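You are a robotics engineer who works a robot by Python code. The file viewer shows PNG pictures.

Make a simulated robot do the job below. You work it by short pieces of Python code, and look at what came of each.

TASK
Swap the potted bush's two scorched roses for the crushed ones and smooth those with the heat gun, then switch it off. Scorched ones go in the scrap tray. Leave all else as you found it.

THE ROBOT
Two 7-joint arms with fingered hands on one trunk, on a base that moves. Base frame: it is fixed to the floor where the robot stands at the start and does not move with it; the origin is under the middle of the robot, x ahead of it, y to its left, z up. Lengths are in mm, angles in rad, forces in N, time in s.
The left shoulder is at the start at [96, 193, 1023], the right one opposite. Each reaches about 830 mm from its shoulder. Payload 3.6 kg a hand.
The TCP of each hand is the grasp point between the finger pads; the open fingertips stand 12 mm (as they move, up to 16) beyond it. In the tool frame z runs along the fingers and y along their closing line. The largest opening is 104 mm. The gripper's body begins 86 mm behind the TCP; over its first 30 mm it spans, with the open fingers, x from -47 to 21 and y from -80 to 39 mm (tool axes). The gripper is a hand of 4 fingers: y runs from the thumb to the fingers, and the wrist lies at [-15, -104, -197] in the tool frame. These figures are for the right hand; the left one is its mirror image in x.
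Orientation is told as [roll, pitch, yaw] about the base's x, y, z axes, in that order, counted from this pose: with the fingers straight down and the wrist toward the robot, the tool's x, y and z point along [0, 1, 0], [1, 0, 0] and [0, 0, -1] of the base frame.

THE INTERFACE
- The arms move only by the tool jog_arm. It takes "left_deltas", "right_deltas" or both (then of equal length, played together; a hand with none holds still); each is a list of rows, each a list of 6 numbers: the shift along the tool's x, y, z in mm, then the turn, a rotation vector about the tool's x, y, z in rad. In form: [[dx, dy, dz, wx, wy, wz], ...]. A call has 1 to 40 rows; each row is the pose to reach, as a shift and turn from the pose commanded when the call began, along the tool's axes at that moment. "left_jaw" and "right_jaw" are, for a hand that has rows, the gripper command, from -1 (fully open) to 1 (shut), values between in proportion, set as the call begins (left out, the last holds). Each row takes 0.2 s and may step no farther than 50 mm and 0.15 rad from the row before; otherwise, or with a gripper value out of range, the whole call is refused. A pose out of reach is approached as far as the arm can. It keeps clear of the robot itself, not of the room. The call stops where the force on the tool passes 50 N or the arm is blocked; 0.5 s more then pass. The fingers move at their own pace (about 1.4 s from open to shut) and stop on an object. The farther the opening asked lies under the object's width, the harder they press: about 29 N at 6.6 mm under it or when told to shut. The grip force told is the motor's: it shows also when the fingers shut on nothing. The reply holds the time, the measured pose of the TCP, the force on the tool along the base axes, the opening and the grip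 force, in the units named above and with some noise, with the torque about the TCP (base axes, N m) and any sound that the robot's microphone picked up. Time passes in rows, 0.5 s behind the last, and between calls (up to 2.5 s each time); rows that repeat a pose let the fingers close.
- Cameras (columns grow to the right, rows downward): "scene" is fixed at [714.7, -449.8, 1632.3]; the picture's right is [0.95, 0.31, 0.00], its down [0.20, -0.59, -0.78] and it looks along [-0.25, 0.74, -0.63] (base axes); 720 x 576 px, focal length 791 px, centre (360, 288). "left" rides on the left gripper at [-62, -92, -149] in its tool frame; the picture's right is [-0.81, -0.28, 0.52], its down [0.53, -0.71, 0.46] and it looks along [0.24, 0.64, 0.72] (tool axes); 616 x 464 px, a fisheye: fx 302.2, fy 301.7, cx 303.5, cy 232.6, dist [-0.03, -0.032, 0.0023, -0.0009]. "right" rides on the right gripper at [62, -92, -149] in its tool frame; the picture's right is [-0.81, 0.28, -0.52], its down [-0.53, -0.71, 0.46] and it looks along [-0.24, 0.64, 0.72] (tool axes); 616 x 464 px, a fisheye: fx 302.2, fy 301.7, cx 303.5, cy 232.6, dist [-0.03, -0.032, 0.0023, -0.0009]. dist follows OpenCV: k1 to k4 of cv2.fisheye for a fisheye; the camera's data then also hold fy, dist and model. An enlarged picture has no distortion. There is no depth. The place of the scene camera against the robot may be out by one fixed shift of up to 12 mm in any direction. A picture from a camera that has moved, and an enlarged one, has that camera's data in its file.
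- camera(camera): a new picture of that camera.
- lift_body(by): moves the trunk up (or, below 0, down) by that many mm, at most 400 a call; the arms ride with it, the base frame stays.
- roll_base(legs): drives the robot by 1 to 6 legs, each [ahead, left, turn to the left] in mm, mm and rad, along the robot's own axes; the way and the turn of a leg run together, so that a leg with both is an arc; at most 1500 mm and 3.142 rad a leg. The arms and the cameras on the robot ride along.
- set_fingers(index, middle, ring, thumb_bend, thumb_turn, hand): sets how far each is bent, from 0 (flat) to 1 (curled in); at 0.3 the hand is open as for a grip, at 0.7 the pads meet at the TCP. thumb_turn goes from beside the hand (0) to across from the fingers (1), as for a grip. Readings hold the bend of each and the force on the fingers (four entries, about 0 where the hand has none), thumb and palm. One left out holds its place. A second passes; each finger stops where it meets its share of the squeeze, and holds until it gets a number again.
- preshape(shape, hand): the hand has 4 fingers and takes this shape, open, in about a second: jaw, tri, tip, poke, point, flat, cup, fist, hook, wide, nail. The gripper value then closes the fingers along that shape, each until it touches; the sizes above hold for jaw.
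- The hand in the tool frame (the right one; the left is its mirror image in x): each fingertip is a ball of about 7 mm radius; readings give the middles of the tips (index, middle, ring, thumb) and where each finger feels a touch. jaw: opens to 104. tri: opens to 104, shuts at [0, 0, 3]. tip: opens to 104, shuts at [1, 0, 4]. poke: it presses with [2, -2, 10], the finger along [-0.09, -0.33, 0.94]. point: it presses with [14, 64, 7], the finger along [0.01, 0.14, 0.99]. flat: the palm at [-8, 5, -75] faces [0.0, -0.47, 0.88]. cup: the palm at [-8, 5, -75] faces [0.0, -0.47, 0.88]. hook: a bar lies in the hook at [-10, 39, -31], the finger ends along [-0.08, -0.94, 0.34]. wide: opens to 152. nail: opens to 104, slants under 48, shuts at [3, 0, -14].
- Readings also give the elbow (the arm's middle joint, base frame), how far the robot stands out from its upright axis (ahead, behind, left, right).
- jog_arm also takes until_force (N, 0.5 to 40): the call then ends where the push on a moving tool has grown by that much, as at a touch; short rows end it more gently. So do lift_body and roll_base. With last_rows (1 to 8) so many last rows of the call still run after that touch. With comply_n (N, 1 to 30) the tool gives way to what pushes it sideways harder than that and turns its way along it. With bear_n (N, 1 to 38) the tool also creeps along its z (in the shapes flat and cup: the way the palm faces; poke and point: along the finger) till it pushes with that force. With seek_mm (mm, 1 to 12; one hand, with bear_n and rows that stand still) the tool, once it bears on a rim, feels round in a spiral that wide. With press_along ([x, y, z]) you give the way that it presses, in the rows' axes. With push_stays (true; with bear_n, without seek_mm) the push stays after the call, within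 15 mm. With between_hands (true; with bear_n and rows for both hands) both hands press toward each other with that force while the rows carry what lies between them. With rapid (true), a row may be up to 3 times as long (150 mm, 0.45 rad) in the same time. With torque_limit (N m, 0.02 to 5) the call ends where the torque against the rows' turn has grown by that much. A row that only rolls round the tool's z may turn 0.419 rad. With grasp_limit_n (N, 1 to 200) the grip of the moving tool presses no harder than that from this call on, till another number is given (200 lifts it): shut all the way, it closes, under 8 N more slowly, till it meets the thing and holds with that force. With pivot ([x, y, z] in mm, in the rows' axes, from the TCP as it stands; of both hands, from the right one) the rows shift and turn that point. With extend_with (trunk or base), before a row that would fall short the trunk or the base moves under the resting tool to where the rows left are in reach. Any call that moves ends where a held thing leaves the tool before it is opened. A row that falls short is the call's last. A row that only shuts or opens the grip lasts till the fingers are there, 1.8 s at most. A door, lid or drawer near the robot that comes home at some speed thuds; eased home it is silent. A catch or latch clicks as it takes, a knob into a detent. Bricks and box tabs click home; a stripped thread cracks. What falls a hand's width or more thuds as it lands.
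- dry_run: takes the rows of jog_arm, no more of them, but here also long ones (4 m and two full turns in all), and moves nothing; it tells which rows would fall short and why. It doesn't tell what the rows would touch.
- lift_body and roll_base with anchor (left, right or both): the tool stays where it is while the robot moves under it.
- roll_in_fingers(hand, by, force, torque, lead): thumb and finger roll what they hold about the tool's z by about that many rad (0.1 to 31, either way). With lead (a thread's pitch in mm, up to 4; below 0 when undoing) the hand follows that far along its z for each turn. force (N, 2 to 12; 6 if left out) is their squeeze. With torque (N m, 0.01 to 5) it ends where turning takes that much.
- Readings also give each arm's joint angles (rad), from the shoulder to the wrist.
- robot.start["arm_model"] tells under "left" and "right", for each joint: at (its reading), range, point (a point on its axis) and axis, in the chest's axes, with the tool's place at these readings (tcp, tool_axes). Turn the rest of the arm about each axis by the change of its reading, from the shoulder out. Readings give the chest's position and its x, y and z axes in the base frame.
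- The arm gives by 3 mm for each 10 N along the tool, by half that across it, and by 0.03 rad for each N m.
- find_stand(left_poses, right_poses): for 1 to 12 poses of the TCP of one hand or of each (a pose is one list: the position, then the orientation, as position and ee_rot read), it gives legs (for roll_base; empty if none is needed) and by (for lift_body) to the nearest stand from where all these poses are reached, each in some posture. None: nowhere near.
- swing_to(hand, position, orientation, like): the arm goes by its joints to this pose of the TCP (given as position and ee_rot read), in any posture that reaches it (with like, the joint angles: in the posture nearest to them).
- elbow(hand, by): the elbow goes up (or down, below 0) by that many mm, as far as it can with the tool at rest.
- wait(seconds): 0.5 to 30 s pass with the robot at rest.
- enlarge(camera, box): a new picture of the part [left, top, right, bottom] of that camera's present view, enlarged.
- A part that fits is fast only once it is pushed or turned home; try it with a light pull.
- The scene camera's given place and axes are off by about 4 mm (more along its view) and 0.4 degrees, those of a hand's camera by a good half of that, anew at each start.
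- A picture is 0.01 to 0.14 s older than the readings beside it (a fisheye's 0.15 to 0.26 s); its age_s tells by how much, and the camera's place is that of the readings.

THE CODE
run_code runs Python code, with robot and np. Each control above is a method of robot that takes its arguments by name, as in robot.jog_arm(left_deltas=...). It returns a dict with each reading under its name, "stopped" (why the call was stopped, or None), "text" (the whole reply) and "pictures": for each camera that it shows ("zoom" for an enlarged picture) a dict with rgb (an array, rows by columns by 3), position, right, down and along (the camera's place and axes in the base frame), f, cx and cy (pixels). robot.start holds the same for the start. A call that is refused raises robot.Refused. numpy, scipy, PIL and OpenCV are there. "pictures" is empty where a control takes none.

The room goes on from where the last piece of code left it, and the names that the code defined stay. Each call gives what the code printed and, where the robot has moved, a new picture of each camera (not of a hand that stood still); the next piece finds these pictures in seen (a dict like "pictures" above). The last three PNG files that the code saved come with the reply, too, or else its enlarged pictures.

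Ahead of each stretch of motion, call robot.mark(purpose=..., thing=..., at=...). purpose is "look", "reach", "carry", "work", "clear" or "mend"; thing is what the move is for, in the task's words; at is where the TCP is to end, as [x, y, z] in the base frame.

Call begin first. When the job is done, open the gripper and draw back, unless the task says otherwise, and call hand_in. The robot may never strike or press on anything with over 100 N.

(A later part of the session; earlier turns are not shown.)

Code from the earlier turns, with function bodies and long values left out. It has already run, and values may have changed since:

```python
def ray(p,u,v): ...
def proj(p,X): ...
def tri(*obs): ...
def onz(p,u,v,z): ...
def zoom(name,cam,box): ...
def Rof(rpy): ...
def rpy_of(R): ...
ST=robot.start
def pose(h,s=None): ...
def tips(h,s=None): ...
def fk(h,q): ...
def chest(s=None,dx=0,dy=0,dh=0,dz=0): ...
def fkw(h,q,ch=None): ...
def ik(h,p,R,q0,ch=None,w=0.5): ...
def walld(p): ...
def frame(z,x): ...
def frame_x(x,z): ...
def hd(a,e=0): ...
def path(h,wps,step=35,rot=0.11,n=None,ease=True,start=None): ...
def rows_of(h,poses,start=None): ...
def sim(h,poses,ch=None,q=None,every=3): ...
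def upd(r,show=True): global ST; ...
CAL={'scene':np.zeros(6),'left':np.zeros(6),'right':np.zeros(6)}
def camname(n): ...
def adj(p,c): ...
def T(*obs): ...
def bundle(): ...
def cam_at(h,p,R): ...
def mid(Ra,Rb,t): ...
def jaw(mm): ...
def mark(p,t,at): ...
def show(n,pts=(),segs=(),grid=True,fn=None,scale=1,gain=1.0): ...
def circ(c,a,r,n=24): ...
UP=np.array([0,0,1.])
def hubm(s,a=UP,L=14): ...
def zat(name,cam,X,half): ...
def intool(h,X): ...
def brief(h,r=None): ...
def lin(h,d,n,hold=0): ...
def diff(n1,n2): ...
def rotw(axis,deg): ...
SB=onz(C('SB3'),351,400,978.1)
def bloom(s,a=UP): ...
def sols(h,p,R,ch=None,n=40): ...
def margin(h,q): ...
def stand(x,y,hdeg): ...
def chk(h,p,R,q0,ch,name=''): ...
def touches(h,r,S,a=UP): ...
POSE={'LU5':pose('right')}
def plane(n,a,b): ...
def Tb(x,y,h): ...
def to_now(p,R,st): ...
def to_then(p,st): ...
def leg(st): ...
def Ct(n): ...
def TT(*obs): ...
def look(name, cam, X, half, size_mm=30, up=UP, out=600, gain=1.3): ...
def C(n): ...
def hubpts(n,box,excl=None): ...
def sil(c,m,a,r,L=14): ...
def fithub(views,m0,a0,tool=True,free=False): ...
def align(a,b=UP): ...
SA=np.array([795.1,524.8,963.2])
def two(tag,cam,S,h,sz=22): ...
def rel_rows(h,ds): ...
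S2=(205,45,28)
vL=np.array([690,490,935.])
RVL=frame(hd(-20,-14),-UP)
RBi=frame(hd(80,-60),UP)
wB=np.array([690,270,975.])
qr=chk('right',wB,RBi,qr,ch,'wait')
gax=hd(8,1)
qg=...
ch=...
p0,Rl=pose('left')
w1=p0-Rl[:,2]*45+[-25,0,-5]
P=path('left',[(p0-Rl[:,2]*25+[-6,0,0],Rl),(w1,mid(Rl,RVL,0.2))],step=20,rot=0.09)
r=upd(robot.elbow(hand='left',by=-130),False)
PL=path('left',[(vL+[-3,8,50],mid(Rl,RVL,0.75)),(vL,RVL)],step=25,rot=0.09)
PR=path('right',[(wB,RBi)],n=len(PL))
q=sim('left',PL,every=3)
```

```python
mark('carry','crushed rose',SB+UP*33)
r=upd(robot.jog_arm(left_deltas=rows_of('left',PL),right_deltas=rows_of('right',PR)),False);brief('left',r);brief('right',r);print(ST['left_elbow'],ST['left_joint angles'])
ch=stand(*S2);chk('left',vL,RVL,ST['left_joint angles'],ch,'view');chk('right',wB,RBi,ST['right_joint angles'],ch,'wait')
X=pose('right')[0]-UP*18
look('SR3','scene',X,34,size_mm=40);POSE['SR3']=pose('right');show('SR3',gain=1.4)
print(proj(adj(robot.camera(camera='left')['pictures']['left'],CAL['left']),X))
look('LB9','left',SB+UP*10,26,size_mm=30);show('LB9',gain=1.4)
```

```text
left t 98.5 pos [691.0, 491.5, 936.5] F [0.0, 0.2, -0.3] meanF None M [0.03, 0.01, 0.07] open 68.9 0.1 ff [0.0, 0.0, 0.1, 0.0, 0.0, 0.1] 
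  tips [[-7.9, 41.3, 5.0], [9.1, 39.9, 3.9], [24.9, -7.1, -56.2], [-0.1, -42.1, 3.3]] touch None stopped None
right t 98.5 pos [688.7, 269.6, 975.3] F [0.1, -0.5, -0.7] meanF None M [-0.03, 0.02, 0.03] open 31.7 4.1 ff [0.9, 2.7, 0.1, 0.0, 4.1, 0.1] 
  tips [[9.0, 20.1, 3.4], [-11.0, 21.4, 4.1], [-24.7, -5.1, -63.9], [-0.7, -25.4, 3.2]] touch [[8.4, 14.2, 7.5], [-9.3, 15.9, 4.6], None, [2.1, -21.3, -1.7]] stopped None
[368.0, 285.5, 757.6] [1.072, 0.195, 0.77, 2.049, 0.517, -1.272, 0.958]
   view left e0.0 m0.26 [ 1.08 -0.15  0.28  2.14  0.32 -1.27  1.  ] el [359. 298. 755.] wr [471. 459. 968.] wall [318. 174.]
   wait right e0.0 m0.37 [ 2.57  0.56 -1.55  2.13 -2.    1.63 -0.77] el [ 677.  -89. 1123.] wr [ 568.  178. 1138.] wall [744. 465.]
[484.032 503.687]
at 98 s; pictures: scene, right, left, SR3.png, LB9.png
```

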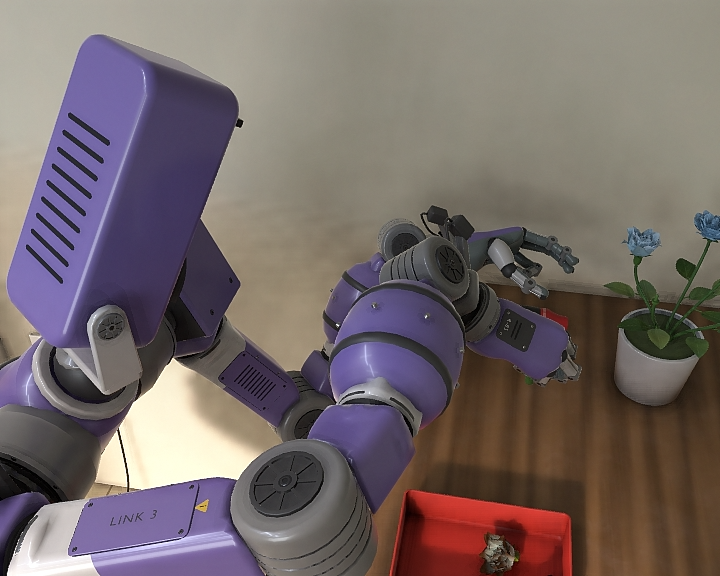

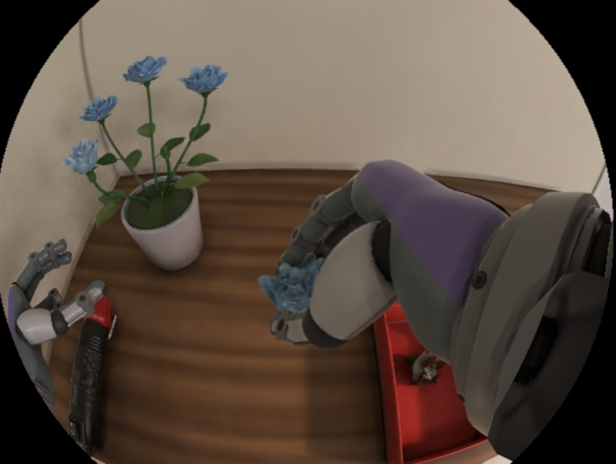

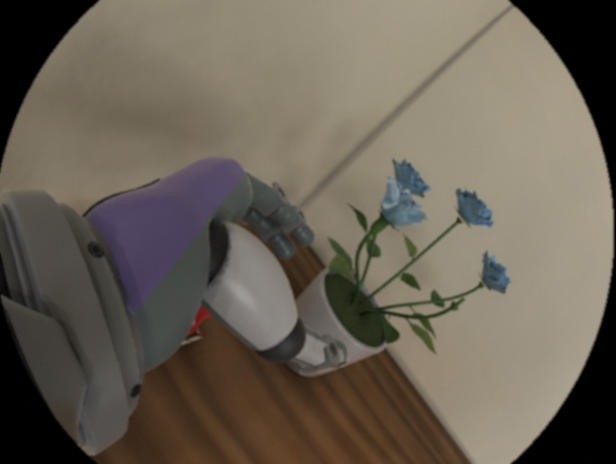

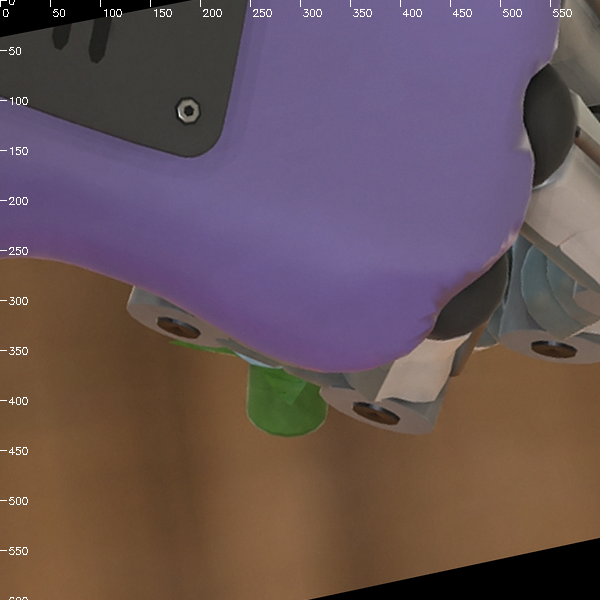

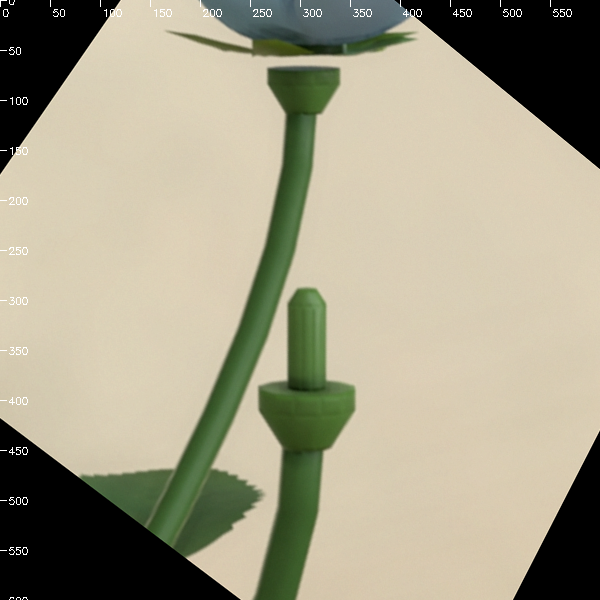

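```python
S2=(205,40,26)
mark('carry','crushed rose',SB+UP*33)
r=upd(robot.roll_base(legs=[leg(S2)],anchor='both'),False);brief('left',r);brief('right',r);print(ST['robot x, y, heading'],ST['left_elbow'],ST['right_elbow'],ST['right_joint angles'])
X=pose('right')[0]-UP*18
look('SR4','scene',X,34,size_mm=40);POSE['SR4']=pose('right');show('SR4',gain=1.4)
print(TT(('SR3',287,410),('LU5',241,327)))
look('SB9','scene',SB+UP*10,20,size_mm=30);show('SB9',gain=1.4)
look('LB9','left',SB+UP*10,26,size_mm=30);show('LB9',gain=1.4)
```

```text
left t 102.1 pos [689.1, 492.0, 936.0] F [0.5, -0.5, 0.2] meanF None M [0.02, -0.01, 0.0] open 68.9 0.2 ff [0.0, 0.0, 0.0, 0.1, 0.0, 0.0] 
  tips [[-7.9, 41.3, 5.0], [9.1, 39.9, 3.9], [24.9, -7.1, -56.2], [-0.1, -42.1, 3.3]] touch None stopped None
right t 102.1 pos [690.5, 269.7, 975.2] F [0.8, -0.7, -0.2] meanF None M [0.01, -0.01, 0.03] open 31.7 4.9 ff [0.8, 2.6, 0.1, 0.0, 3.7, 0.0] 
  tips [[9.0, 20.1, 3.4], [-11.0, 21.4, 4.1], [-24.7, -5.1, -63.9], [-0.7, -25.4, 3.2]] touch [[9.0, 15.3, 7.0], [-8.7, 16.3, 3.5], None, [0.7, -21.5, -1.7]] stopped None
[205.7, 36.3, 0.444] [357.7, 302.4, 752.7] [672.1, -92.8, 1119.3] [2.546, 0.508, -1.529, 2.084, -2.023, 1.623, -0.794]
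(array([-20.578,  -0.942,  29.081]), [0.3, 0.3])
at 102 s; pictures: scene, SR4.png, SB9.png, LB9.png
```

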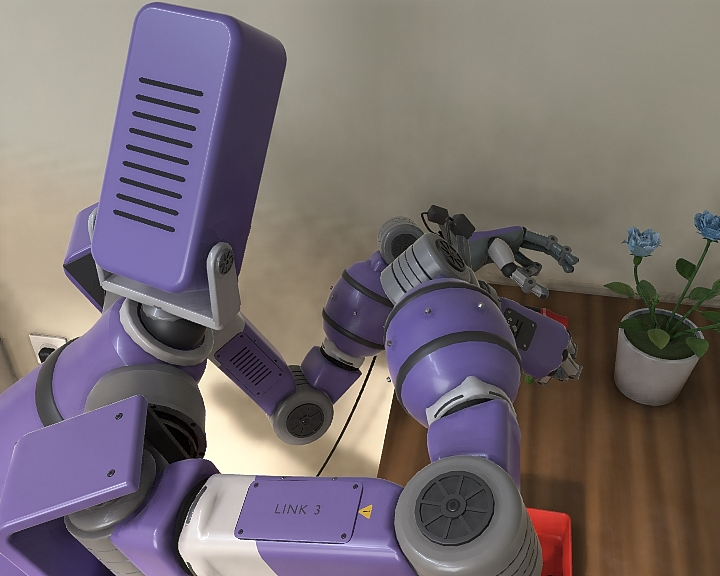

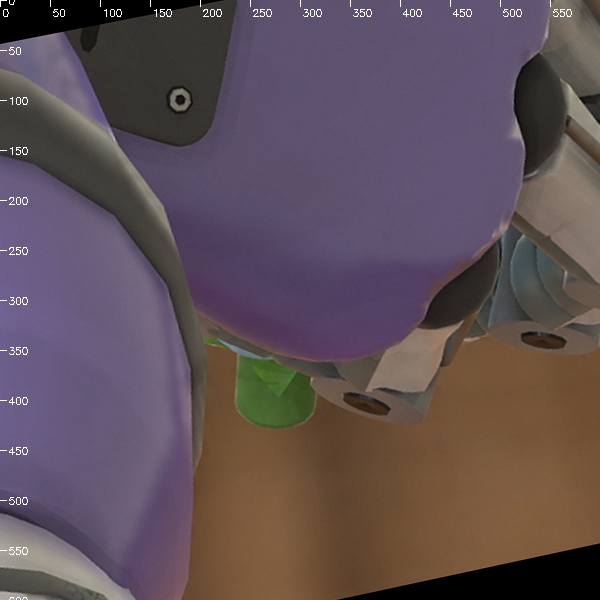

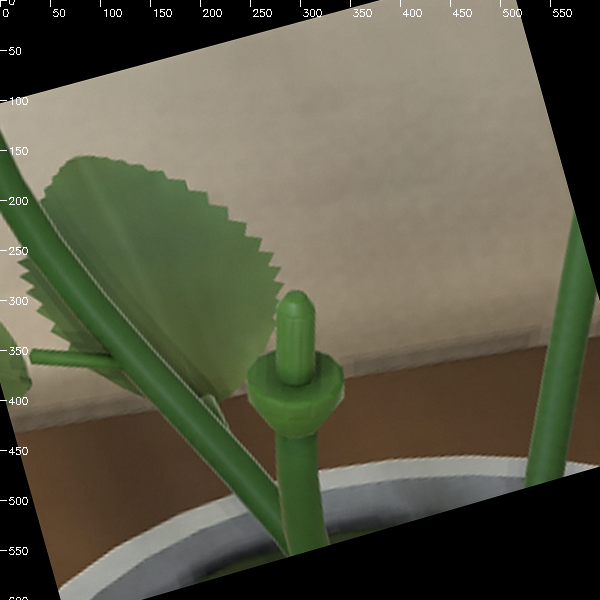

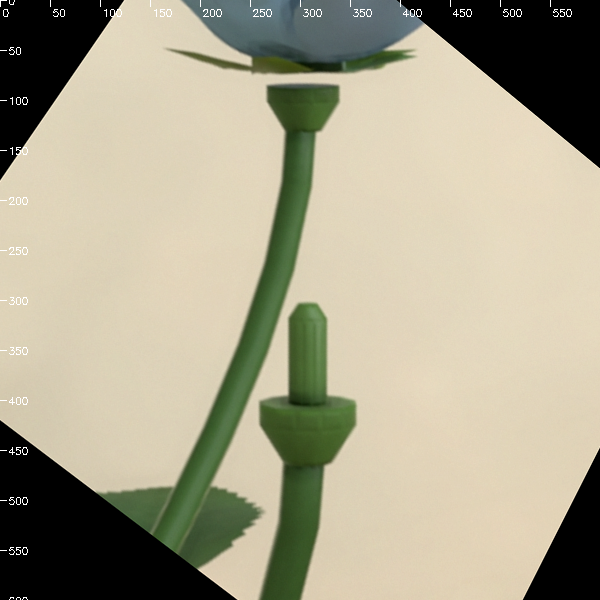

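```python
SB,e=T(('SB9',296,376),('LB9',308,403));tpB,e2=T(('SB9',297,297),('LB9',308,304));print(SB,e,tpB,e2)
mR,e=TT(('SR4',275,403),('SR3',287,410),('LU5',242,327));print(mR,e)
def planet(n,a,b):
    c=Ct(n);nn=np.cross(ray(c,*a)[1],ray(c,*b)[1]);return nn/np.linalg.norm(nn)
aR=np.cross(planet('LU5',(242,327.5),(249.5,282)),planet('SR4',(275,403),(276,355)));aR/=np.linalg.norm(aR);aR*=-np.sign(aR[2]);print(aR)
R_=frame(hd(73,-60),UP);print('world axis',R_@aR)
RBi2=align(R_@aR)@R_
tB=SB+UP*18-RBi2@mR
P=path('right',[(tB+[-35,-42,8],RBi2),(tB,RBi2)],step=24)
sim('right',P);d=robot.dry_run(right_deltas=rows_of('right',P));print(tB,d['text'])
assert 'every row is in reach' in d['text'] and (R_@aR)[2]>0.96
mark('carry','crushed rose',tB-UP*18)
r=upd(robot.jog_arm(right_deltas=rows_of('right',P)),False);brief('right',r)
two('iB1','left',SB,'right')
```

```text
[820.384 422.527 978.225] [0.6, 0.6] [820.504 422.476 988.185] [0.5, 0.5]
[-20.304  -1.854  29.011] [1.0, 0.9, 0.3]
[ 0.611 -0.009 -0.791]
world axis [0.03  0.131 0.991]
0 e0.0 [ 2.56  0.49 -1.52  2.02 -2.02  1.61 -0.82] elb [ 673.  -87. 1123.] wr [ 577.  185. 1149.] wall [742. 459.]
3 e0.0 [ 2.58  0.38 -1.51  1.76 -2.03  1.57 -0.89] elb [ 666.  -54. 1133.] wr [ 609.  226. 1179.] wall [708. 423.]
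6 e0.0 [ 2.56  0.21 -1.53  1.41 -2.09  1.47 -0.96] elb [ 654.   -2. 1131.] wr [ 650.  282. 1187.] wall [655. 373.]
9 e0.0 [ 2.52  0.05 -1.54  1.08 -2.1   1.35 -1.09] elb [ 638.   44. 1120.] wr [ 685.  324. 1179.] wall [607. 337.]
[ 821.987  420.288 1031.577] every row is in reach
right fingertips at the last pose, as now bent (base frame): [[844.0, 424.0, 1035.0], [840.0, 410.0, 1023.0], [800.0, 366.0, 1068.0], [798.0, 430.0, 1030.0]]
right t 104.5 pos [822.2, 422.0, 1031.9] F [-0.3, 0.0, -0.5] meanF None M [-0.01, -0.01, -0.01] open 31.7 4.6 ff [0.7, 2.5, 0.1, 0.0, 3.4, 0.0] 
  tips [[9.0, 20.1, 3.4], [-11.0, 21.4, 4.1], [-24.7, -5.1, -63.9], [-0.7, -25.4, 3.2]] touch [[9.6, 15.3, 8.4], [-8.6, 16.7, 4.2], None, [0.3, -19.8, -1.3]] stopped None
at 104 s; pictures: scene, right, SiB1.png, LiB1.png
```

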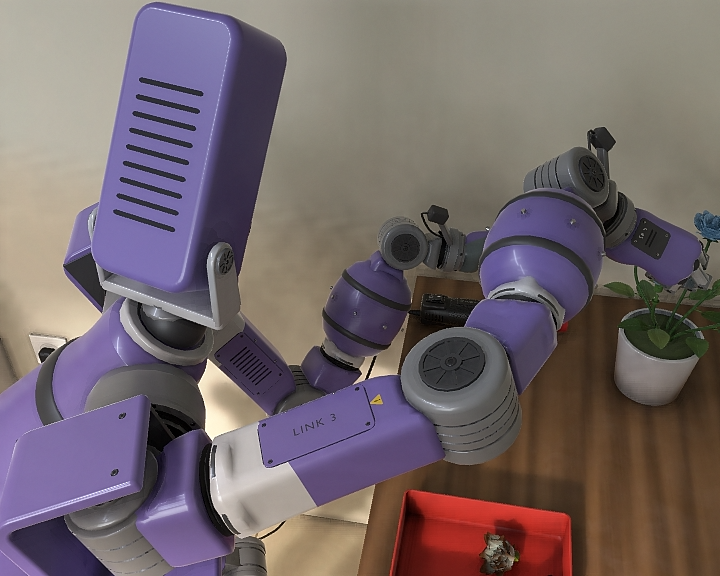

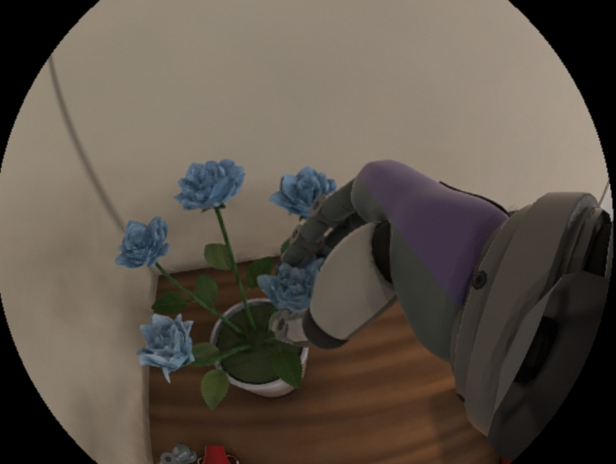

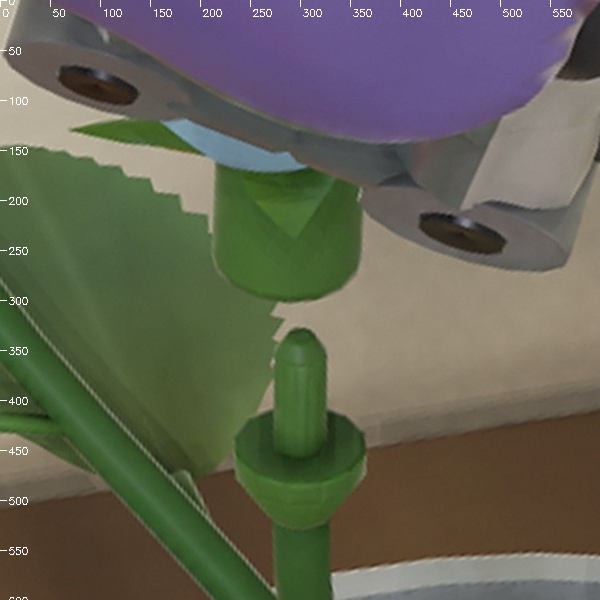

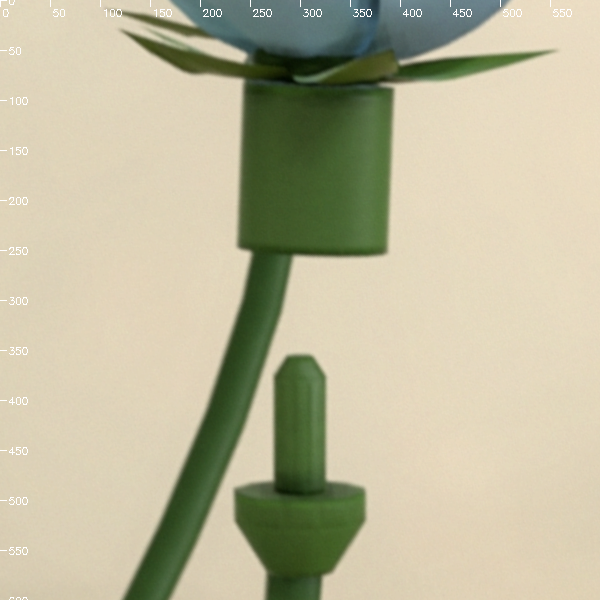

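```python
mo,e1=T(('SiB1',286,257),('LiB1',312.5,249));tp,e2=T(('SiB1',301,337),('LiB1',300,356));print(mo,tp,mo-tp,e1,e2)
aw=UP+np.radians(2.3)*C('LiB1')['right']+np.radians(1.3)*C('SiB1')['right'];aw/=np.linalg.norm(aw)
p0,Rr=pose('right');Rn=align(aw)@Rr;mt=Rr.T@(mo-p0);print(mt)
cx,cy=(tp-mo)[:2];gap=(mo-tp)[2]
zs=[-2,-4.5]+[-4.5-(gap+5.5-4.5)*k/6 for k in range(1,7)]
P=[(mo+[cx,cy,z]-Rn@mt,Rn) for z in zs+[zs[-1]]]
mark('work','crushed rose',P[-1][0]-UP*5)
r=upd(robot.jog_arm(right_deltas=rows_of('right',P),until_force=2.5),False);brief('right',r)
two('iB2','left',SB,'right')
```

```text
[819.246 421.882 996.345] [820.452 422.708 988.329] [-1.205 -0.826  8.017] [0.3, 0.3] [0.3, 0.3]
[-22.329  -2.508  27.712]
right t 106.4 pos [821.9, 424.8, 1017.7] F [0.2, 0.3, 0.9] meanF None M [-0.02, 0.01, 0.02] open 31.5 4.4 ff [0.1, 3.0, 0.0, 0.0, 3.1, 0.0] 
  tips [[9.2, 18.4, 3.2], [-11.0, 21.4, 4.1], [-24.7, -5.1, -63.9], [0.5, -23.8, 1.3]] touch [None, [-8.7, 16.3, 3.3], None, [1.0, -19.4, -3.5]] stopped None
at 106 s; pictures: scene, right, SiB2.png, LiB2.png
```

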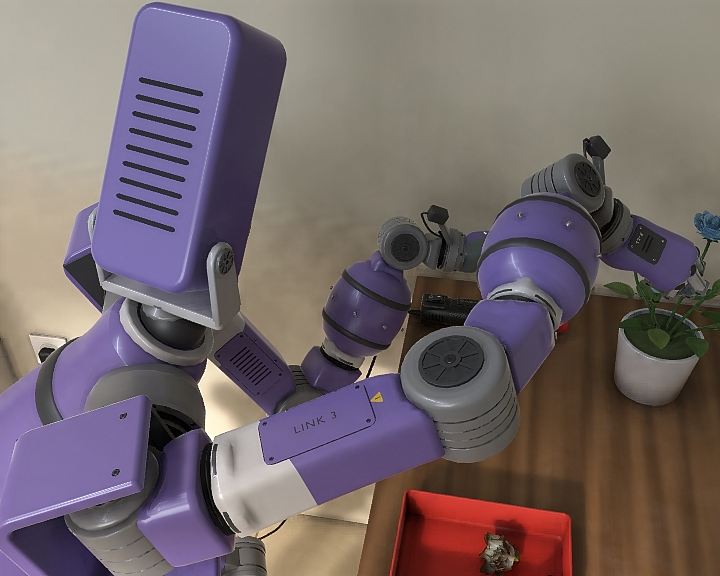

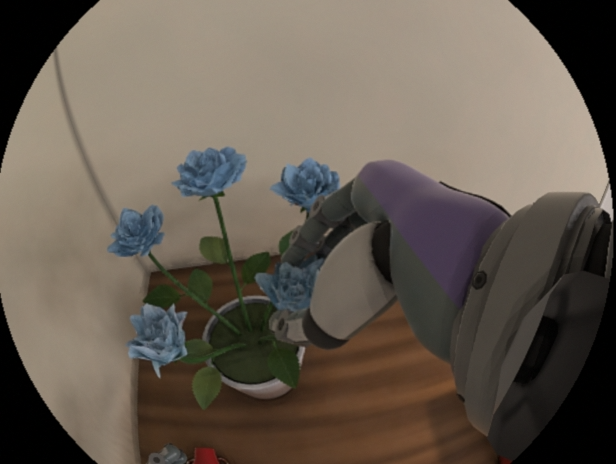

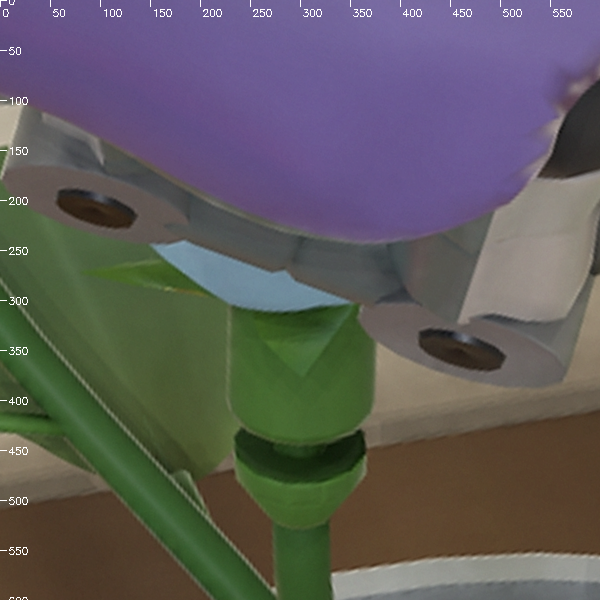

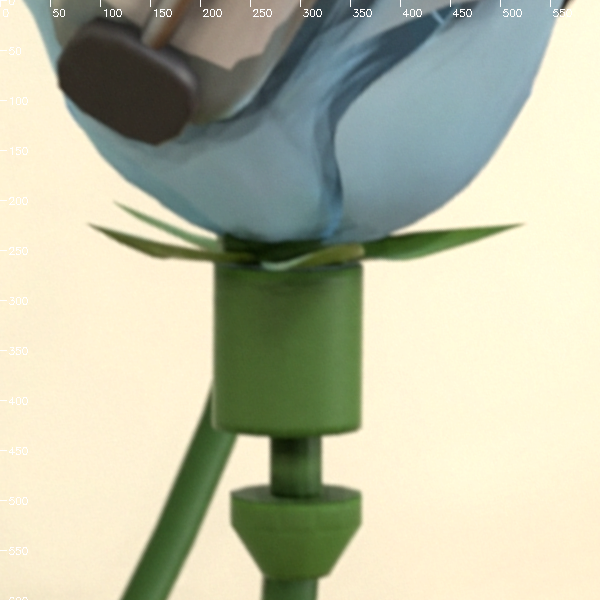

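```python
ds=[[-0.1,-0.6,-6.3*k/6] for k in range(1,7)]
r=upd(robot.jog_arm(right_deltas=rel_rows('right',ds+[ds[-1]]*2),until_force=3),False);brief('right',r)
two('iB3','left',SB,'right')
```

```text
right t 108.5 pos [823.0, 423.0, 1013.3] F [1.1, -1.1, 2.1] meanF [0.96, -0.38, 1.4] M [-0.03, -0.05, 0.01] open 28.7 3.3 ff [1.1, 2.8, 0.1, 0.1, 2.3, 0.0] 
  tips [[8.9, 16.7, 3.2], [-8.3, 20.0, 3.8], [-25.2, -5.2, -62.4], [-0.2, -22.2, 3.5]] touch [[3.9, 15.0, 2.8], [-7.6, 16.3, 4.6], None, [0.1, -18.2, 0.6]] stopped None
  >> heard: snap
at 109 s; pictures: scene, right, SiB3.png, LiB3.png
```

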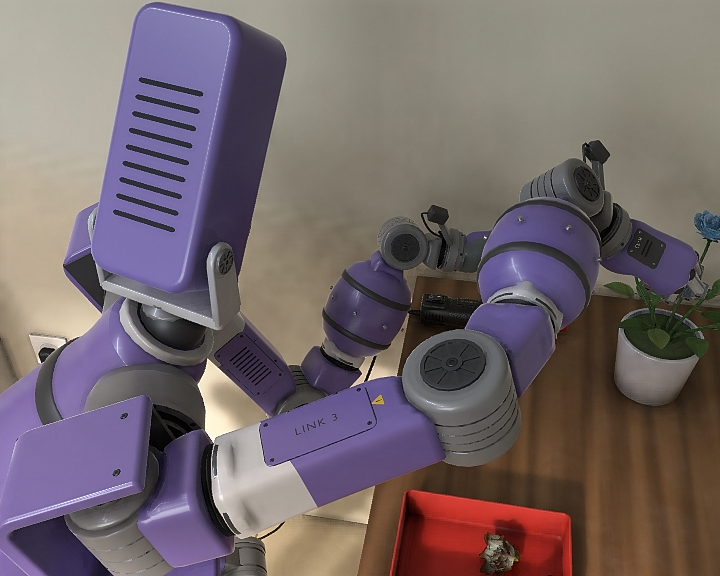

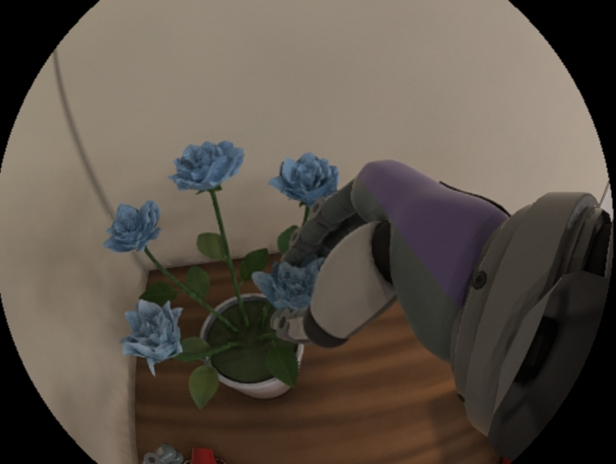

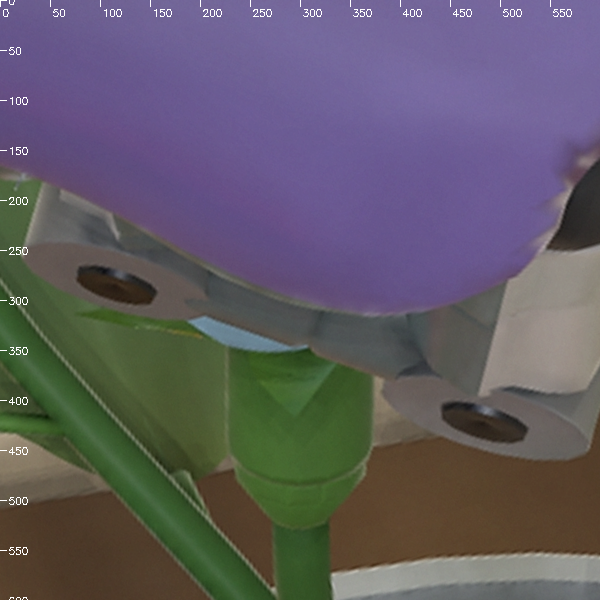

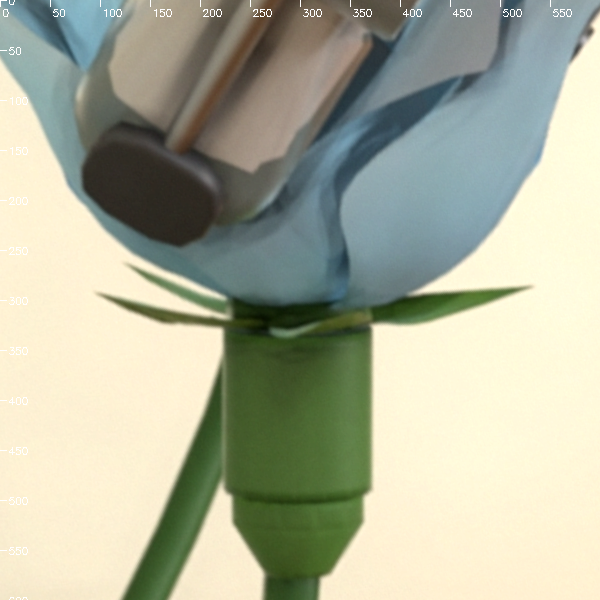

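```python
mark('work','crushed rose',pose('right')[0]+UP*2.5)
r=upd(robot.jog_arm(right_deltas=lin('right',[-0.4,0,2.8],4,2),until_force=4),False);brief('right',r)
look('LiB4','left',SB+UP*14,30,size_mm=22);show('LiB4',gain=1.5)
S3=(140,-90,9)
RW=frame(hd(95,-38),UP);wR3=np.array([700,-30,960.])
wn=to_now(wR3,RW,S3);print(wn[0])
p0,Rr=pose('right')
PRb=path('right',[(p0-Rr[:,2]*42,Rr),(p0+[-60,-110,35],mid(Rr,wn[1],0.4)),wn],step=26,rot=0.09)
qr=sim('right',PRb);print(robot.dry_run(right_deltas=rows_of('right',PRb))['text'])
ch=stand(*S3);ql=chk('left',*pose('left'),ST['left_joint angles'],ch,'anchored')
for roll in (0,15): chk('left',[520,524,850],rotw(gax,roll)@frame_x(-gax,-UP),[1.46,0.29,0.46,1.4,-0.7,-1.78,0.72],ch,'poke')
```

```text
right t 110.3 pos [822.4, 423.1, 1014.3] F [1.9, -0.1, -1.3] meanF [0.91, -1.1, -1.53] M [-0.01, -0.04, 0.05] open 25.2 4.5 ff [1.8, 3.4, 0.1, 0.0, 3.8, 0.0] 
  tips [[9.6, 17.4, 3.1], [-8.3, 20.0, 3.8], [-25.0, -5.4, -61.2], [-0.2, -22.2, 3.5]] touch [[8.2, 14.9, 5.8], [-8.7, 15.8, 3.7], None, [-0.2, -17.7, 2.0]] stopped None
[725.827 252.327 960.   ]
0 e0.0 [ 2.53  0.05 -1.55  1.09 -2.11  1.39 -1.12] elb [ 637.   45. 1122.] wr [ 680.  325. 1181.] wall [606. 334.]
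3 e0.0 [ 2.55  0.27 -1.5   1.43 -2.08  1.4  -1.08] elb [ 662.  -21. 1127.] wr [ 668.  260. 1195.] wall [675. 397.]
6 e0.0 [ 2.49  0.63 -1.41  1.86 -2.03  1.25 -1.13] elb [ 677. -128. 1102.] wr [ 657.  150. 1180.] wall [783. 505.]
9 e0.0 [ 2.32  0.88 -1.39  2.06 -2.02  0.94 -1.29] elb [ 670. -200. 1053.] wr [ 675.   83. 1114.] wall [853. 574.]
11 e0.0 [ 2.22  0.96 -1.42  2.09 -2.01  0.75 -1.42] elb [ 662. -224. 1029.] wr [ 689.   61. 1070.] wall [876. 597.]
every row is in reach
right fingertips at the last pose, as now bent (base frame): [[737.0, 265.0, 965.0], [744.0, 258.0, 951.0], [744.0, 190.0, 980.0], [703.0, 247.0, 959.0]]
   anchored left e0.0 m0.74 [ 1.2   0.34  0.71  1.7   0.61 -1.17  0.85] el [354. 262. 792.] wr [470. 459. 969.] wall [353. 174.]
   poke left e0.0 m0.03 [ 1.39  0.35  0.51  1.72 -0.67 -1.97  0.48] el [396. 268. 830.] wr [ 516.  418. 1047.] wall [353. 221.]
   poke left e0.0 m0.18 [ 1.25  0.31  0.41  1.84 -0.77 -1.83  0.57] el [372. 251. 798.] wr [ 523.  371. 1013.] wall [366. 268.]
at 110 s; pictures: scene, LiB4.png
```

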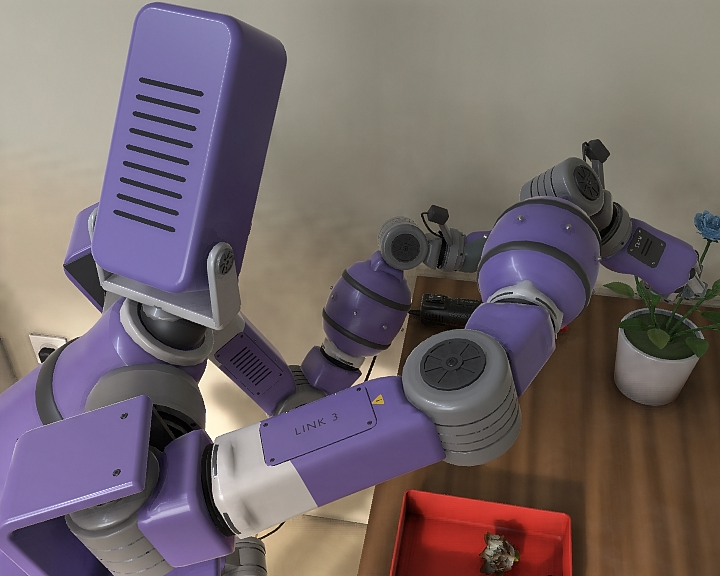

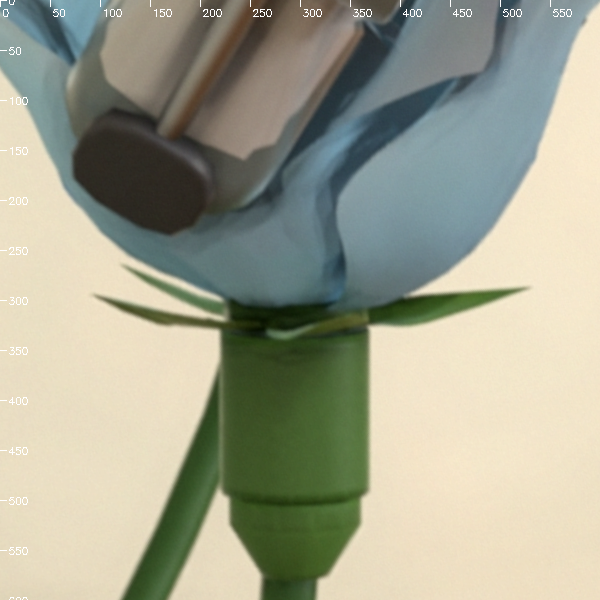

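```python
mark('clear','crushed rose',wn[0])
r=upd(robot.jog_arm(right_deltas=[[0]*6],right_jaw=jaw(54)),False);brief('right',r)
p0,Rr=pose('right')
PRb=path('right',[(p0-Rr[:,2]*42,Rr),(p0+[-60,-110,35],mid(Rr,wn[1],0.4)),wn],step=26,rot=0.09)
r=upd(robot.jog_arm(right_deltas=rows_of('right',PRb)),False);brief('right',r)
look('LA10','left',SA+UP*28,34,size_mm=42);look('LB10','left',SB+UP*28,34,size_mm=42)
mark('reach','heat gun',[520,524,850])
r=upd(robot.roll_base(legs=[leg(S3)],anchor='left'),False);brief('left',r);brief('right',r);print(ST['robot x, y, heading'],ST['left_elbow'],ST['left_joint angles'])
look('S10','scene',[830,480,1010],75,size_mm=100);show('S10',gain=1.3,grid=False)
look('R10','right',[830,480,1010],60,size_mm=100);show('R10',gain=1.3,grid=False)
```

```text
right t 111.8 pos [821.5, 422.5, 1016.0] F [0.4, 0.6, 0.2] meanF [0.5, -0.02, -0.87] M [-0.01, 0.03, 0.0] open 52.9 0.2 ff [0.0, 0.0, 0.1, 0.1, 0.1, 0.0] 
  tips [[9.1, 34.2, 3.8], [-9.8, 34.0, 3.8], [-25.4, -6.9, -56.6], [0.3, -35.6, 3.2]] touch None stopped None
right t 114.6 pos [724.9, 253.7, 959.5] F [-0.1, 0.8, 0.4] meanF None M [0.04, -0.04, -0.02] open 53.1 0.0 ff [0.1, 0.0, 0.0, 0.0, 0.1, 0.0] 
  tips [[9.1, 34.2, 3.8], [-9.8, 34.0, 3.8], [-25.4, -6.9, -56.6], [0.4, -34.3, 2.8]] touch None stopped None
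left t 118.1 pos [689.0, 492.4, 936.1] F [-0.3, 0.3, -0.8] meanF None M [-0.04, 0.0, -0.03] open 68.9 0.0 ff [0.1, 0.0, 0.0, 0.0, 0.0, 0.0] 
  tips [[-7.9, 41.3, 5.0], [9.1, 39.9, 3.9], [24.9, -7.1, -56.2], [-0.1, -42.1, 3.3]] touch None stopped None
right t 118.1 pos [699.3, -29.1, 959.8] F [-0.1, -0.2, 0.4] meanF None M [0.02, 0.01, -0.01] open 53.1 0.2 ff [0.1, 0.0, 0.0, 0.0, 0.0, 0.0] 
  tips [[9.1, 34.2, 3.8], [-9.8, 34.0, 3.8], [-25.4, -6.9, -56.6], [0.4, -34.3, 2.8]] touch None stopped None
[141.2, -90.5, 0.163] [356.1, 262.0, 790.3] [1.201, 0.332, 0.717, 1.709, 0.614, -1.168, 0.848]
at 118 s; pictures: scene, right, S10.png, R10.png
```

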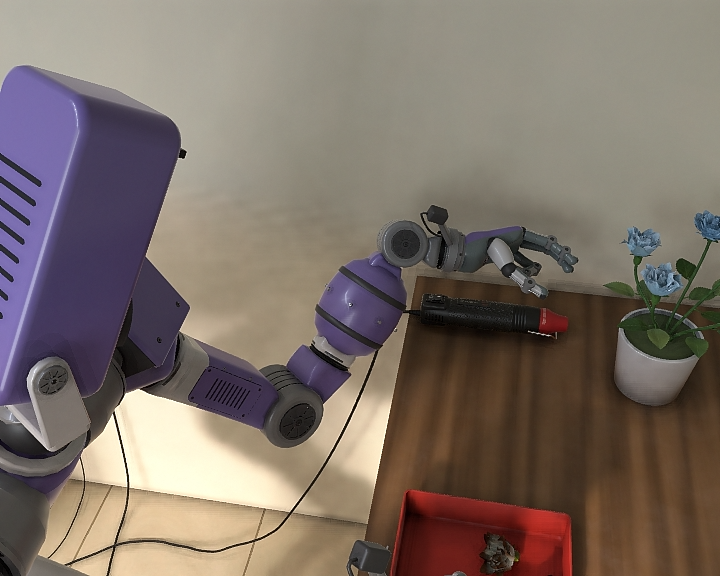

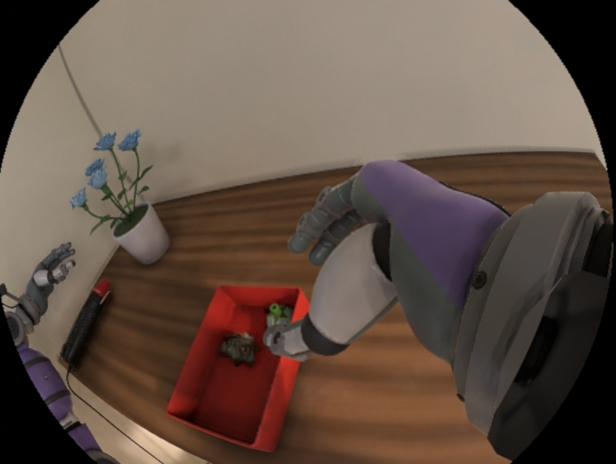

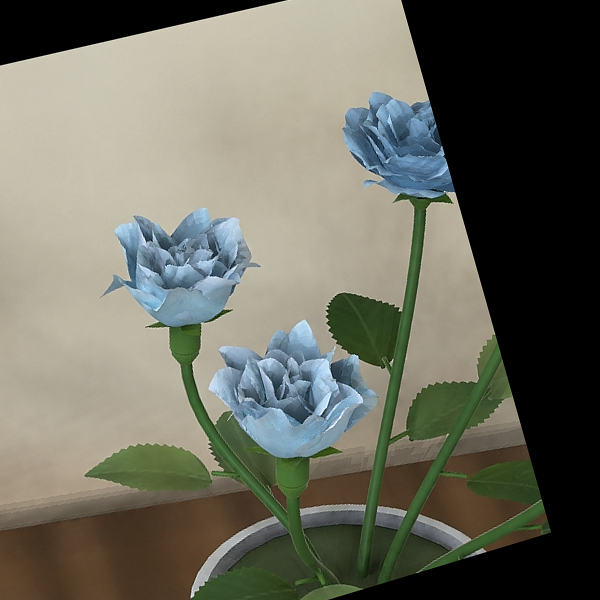

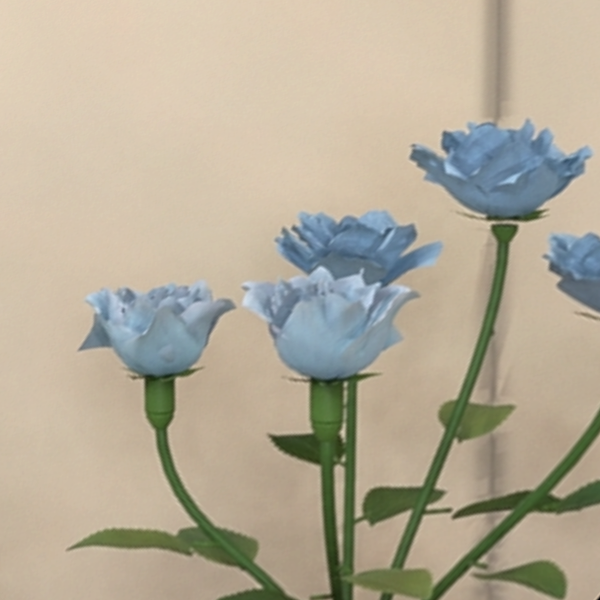

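```python
look('SAref','scene',SA+UP*30,32,size_mm=40);look('SBref','scene',SB+UP*30,32,size_mm=40)
look('RAref','right',SA+UP*30,22,size_mm=40);look('RBref','right',SB+UP*30,22,size_mm=40)
look('Sg1','scene',[610,535,803],90,size_mm=135,out=720);show('Sg1',gain=1.8)
look('Rg1','right',[610,535,803],65,size_mm=135,out=720);show('Rg1',gain=2.0)
look('Ssw','scene',[513,523,826],24,size_mm=30);show('Ssw',gain=2.0)
```

```text
at 118 s; pictures: Sg1.png, Rg1.png, Ssw.png
```

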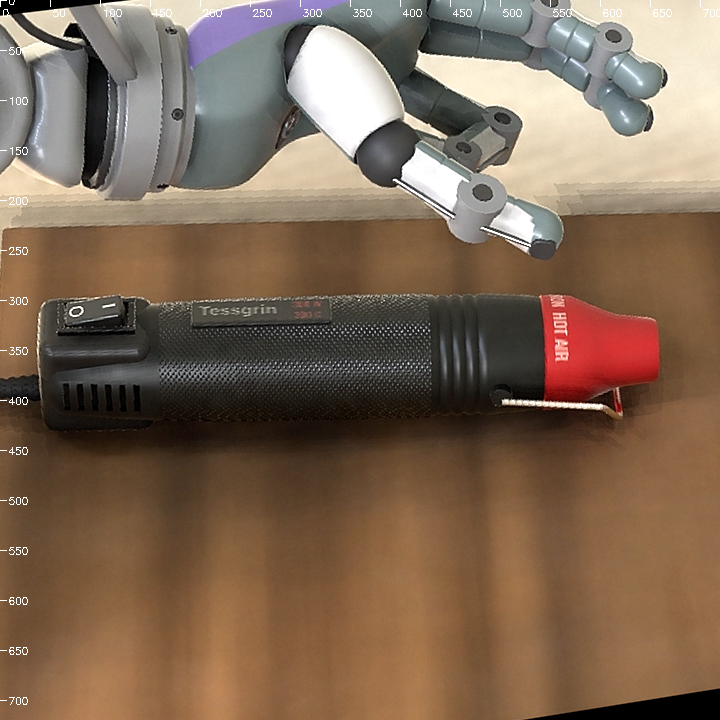

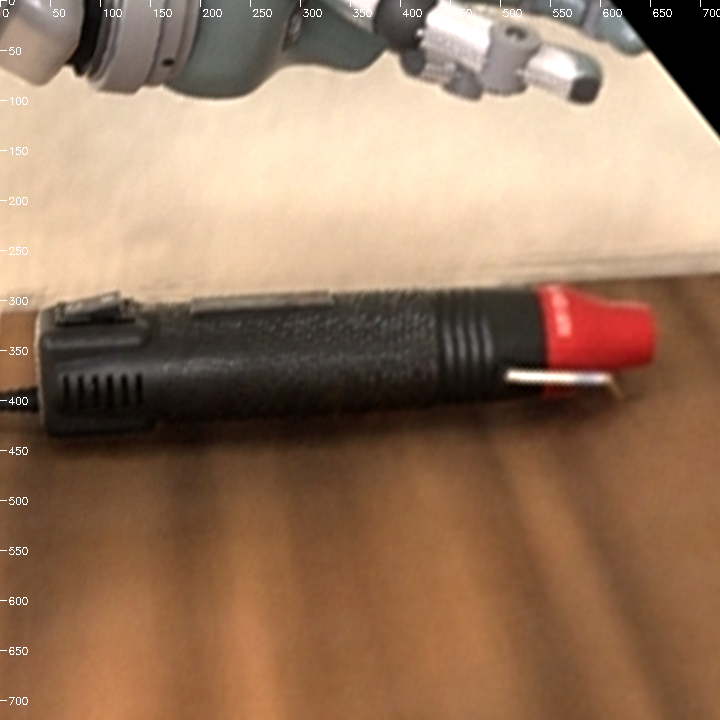

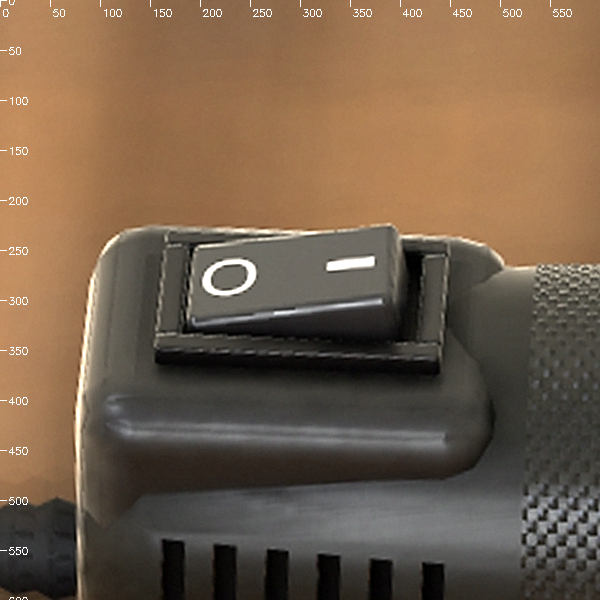

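```python
for uv in [(160,358),(430,355),(545,352),(658,350)]:
    print(uv,[np.round(onz(C('Sg1'),*uv,z),1) for z in (801,804,807,810)])
print('nozzle',T(('Sg1',657,350),('Rg1',654,335),('Rgun',362,432)))
print('I',T(('Ssw',351,264),('Lgun',328,415),('Rgun',43,454)),'O',T(('Ssw',229,277),('Lgun',348,445),('Rgun',19,464)))
print('label rear',T(('Sg1',192,312),('Lgun',297,355),('Rgun',118,449)),'label front',T(('Sg1',330,309),('Rgun',203,430)))
n1=plane('Sg1',(160,358),(545,352));n2=plane('Rgun',(135,478),(315,438));g=np.cross(n1,n2);g/=np.linalg.norm(g);g*=np.sign(g[0]);print(g,np.degrees(np.arctan2(g[1],g[0])),np.degrees(np.arcsin(g[2])))
G0=onz(C('Sg1'),160,358,803);GN=onz(C('Sg1'),658,350,806)
gax=(GN-G0)/np.linalg.norm(GN-G0)
segs=[circ(G0,gax,22.5),circ(G0+gax*100,gax,22.5),circ(GN,gax,12),[G0-gax*45,GN]]
show('Rgun',segs=segs,gain=1.6);show('Lgun',segs=segs,gain=1.6)
```

```text
(160, 358) [array([534.8, 531.1, 801. ]), array([535.4, 527.5, 804. ]), array([536., 524., 807.]), array([536.7, 520.5, 810. ])]
(430, 355) [array([635.7, 542.9, 801. ]), array([636. , 539.3, 804. ]), array([636.2, 535.8, 807. ]), array([636.5, 532.2, 810. ])]
(545, 352) [array([678.7, 548.9, 801. ]), array([678.8, 545.4, 804. ]), array([678.9, 541.8, 807. ]), array([679. , 538.2, 810. ])]
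(658, 350) [array([721. , 554.3, 801. ]), array([721. , 550.7, 804. ]), array([720.9, 547.1, 807. ]), array([720.9, 543.5, 810. ])]
nozzle (array([720.56 , 546.43 , 806.067]), [1.1, 2.4, 3.4])
I (array([517.931, 524.509, 830.169]), [0.1, 0.1, 0.1]) O (array([506.098, 522.66 , 828.008]), [0.3, 0.2, 0.5])
label rear (array([548.331, 528.126, 826.256]), [0.5, 0.2, 0.6]) label front (array([598.655, 536.558, 825.153]), [0.3, 0.3])
[ 0.141 -0.754  0.642] -79.43634559499299 39.93416897322859
at 118 s; pictures: Rgun.png, Lgun.png
```

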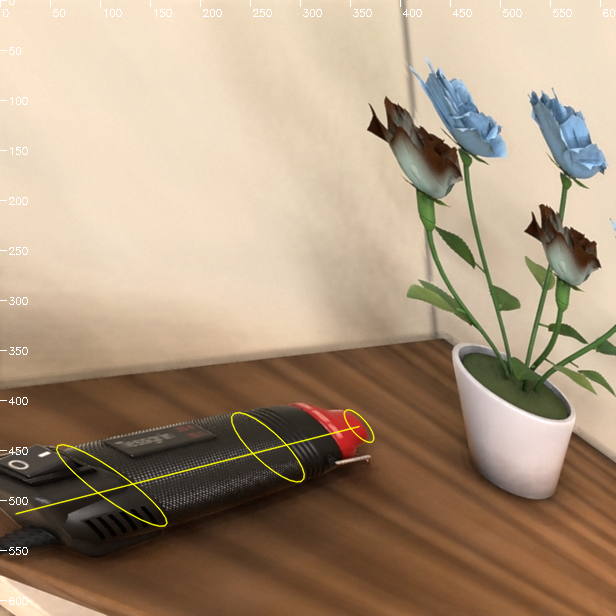

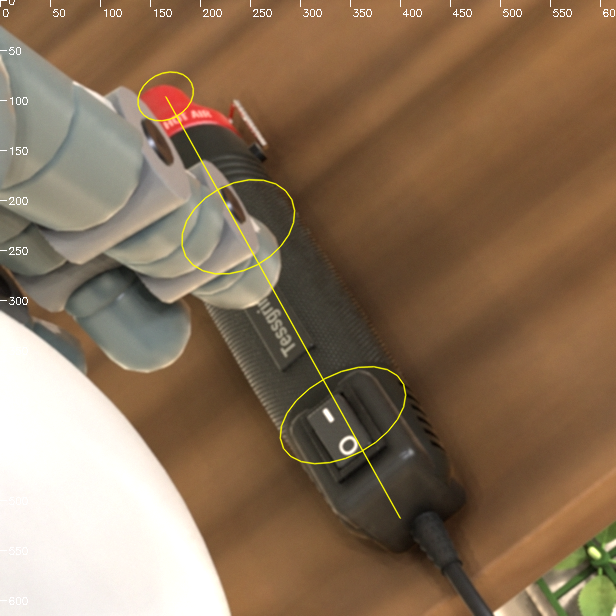

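```python
gax=hd(7.3,0);G0=np.array([535.3,528,803.3]);GN=G0+gax*187
RP=rotw(gax,15)@frame_x(-gax,-UP)
SI=np.array([518.3,524.6,830.2]);SO=np.array([505.3,522.6,828.0])
mark('reach','heat gun switch',SI+UP*10)
r=upd(robot.preshape(shape='poke',hand='left'),False);brief('left',r);print(ST['left_bend'])
ball=np.array(ST['left_fingertips'][0]);print(ball)
aP=SI+UP*32-RP@ball
P=path('left',[([590,520,915],mid(pose('left')[1],RP,0.6)),(aP,RP)],step=28,rot=0.115)
print(len(P));sim('left',P);d=robot.dry_run(left_deltas=rows_of('left',P));print(d['text'])
assert 'every row is in reach' in d['text']
r=upd(robot.jog_arm(left_deltas=rows_of('left',P)),False);brief('left',r);print(aP,ST['left_elbow'],ST['left_joint angles'],tips('left'))
look('Ssw1','scene',SI+UP*15,34,size_mm=45);show('Ssw1',gain=1.8,pts=[tips('left')[0],SI],segs=[[SI,SI+UP*50]])
look('Lsw1','left',SI+UP*10,70,size_mm=45);show('Lsw1',gain=1.8,pts=[tips('left')[0],SI],segs=[[SI,SI+UP*50]])
```

```text
left t 119.7 pos [688.9, 491.6, 935.5] F [-0.6, 0.2, -0.2] meanF None M [0.03, -0.03, -0.01] open 0.0 0.1 ff [0.0, 0.0, 0.0, 0.0, 0.0, 0.0] 
  tips [[-2.8, 0.1, 2.7], [9.3, -3.4, -42.8], [24.4, -5.3, -51.2], [-15.0, 2.3, -35.9]] touch None stopped None
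[0.71, 0.9, 0.92, 1.0, 0.88]
[-2.8  0.1  2.7]
15
0 e0.0 [ 1.2   0.35  0.7   1.74  0.55 -1.22  0.88] elb [353. 265. 793.] wr [466. 455. 981.] wall [349. 177.]
3 e0.0 [ 1.2   0.43  0.63  1.82  0.36 -1.42  0.97] elb [346. 287. 804.] wr [ 459.  441. 1020.] wall [328. 190.]
6 e0.0 [ 1.21  0.55  0.49  1.88  0.14 -1.68  1.01] elb [335. 314. 821.] wr [ 466.  419. 1058.] wall [299. 213.]
9 e0.0 [ 1.21  0.67  0.31  1.89 -0.05 -1.91  1.  ] elb [323. 337. 838.] wr [ 488.  393. 1070.] wall [274. 242.]
12 e0.0 [ 1.2   0.6   0.26  1.88 -0.35 -2.01  0.83] elb [332. 321. 826.] wr [ 509.  377. 1048.] wall [291. 260.]
14 e0.0 [ 1.19  0.54  0.26  1.86 -0.54 -2.01  0.72] elb [337. 305. 814.] wr [ 520.  371. 1028.] wall [308. 268.]
every row is in reach
left fingertips at the last pose, as now bent (base frame): [[519.0, 525.0, 862.0], [507.0, 509.0, 906.0], [493.0, 501.0, 913.0], [530.0, 518.0, 900.0]]
left t 123.2 pos [516.8, 523.8, 864.6] F [0.6, 0.3, 0.6] meanF None M [0.01, 0.01, -0.02] open 0.0 0.0 ff [0.1, 0.0, 0.1, 0.1, 0.0, 0.0] 
  tips [[-2.8, 0.1, 2.7], [8.8, -3.3, -47.2], [24.3, -7.0, -55.3], [-6.0, -3.0, -40.7]] touch None stopped None
[515.624 523.455 864.782] [336.5, 308.4, 815.8] [1.189, 0.543, 0.26, 1.854, -0.522, -2.005, 0.719] [[519.484 524.913 862.013]
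 [509.906 507.741 909.441]
 [495.207 500.27  916.346]
 [524.361 511.46  903.227]]
at 123 s; pictures: scene, left, Ssw1.png, Lsw1.png
```

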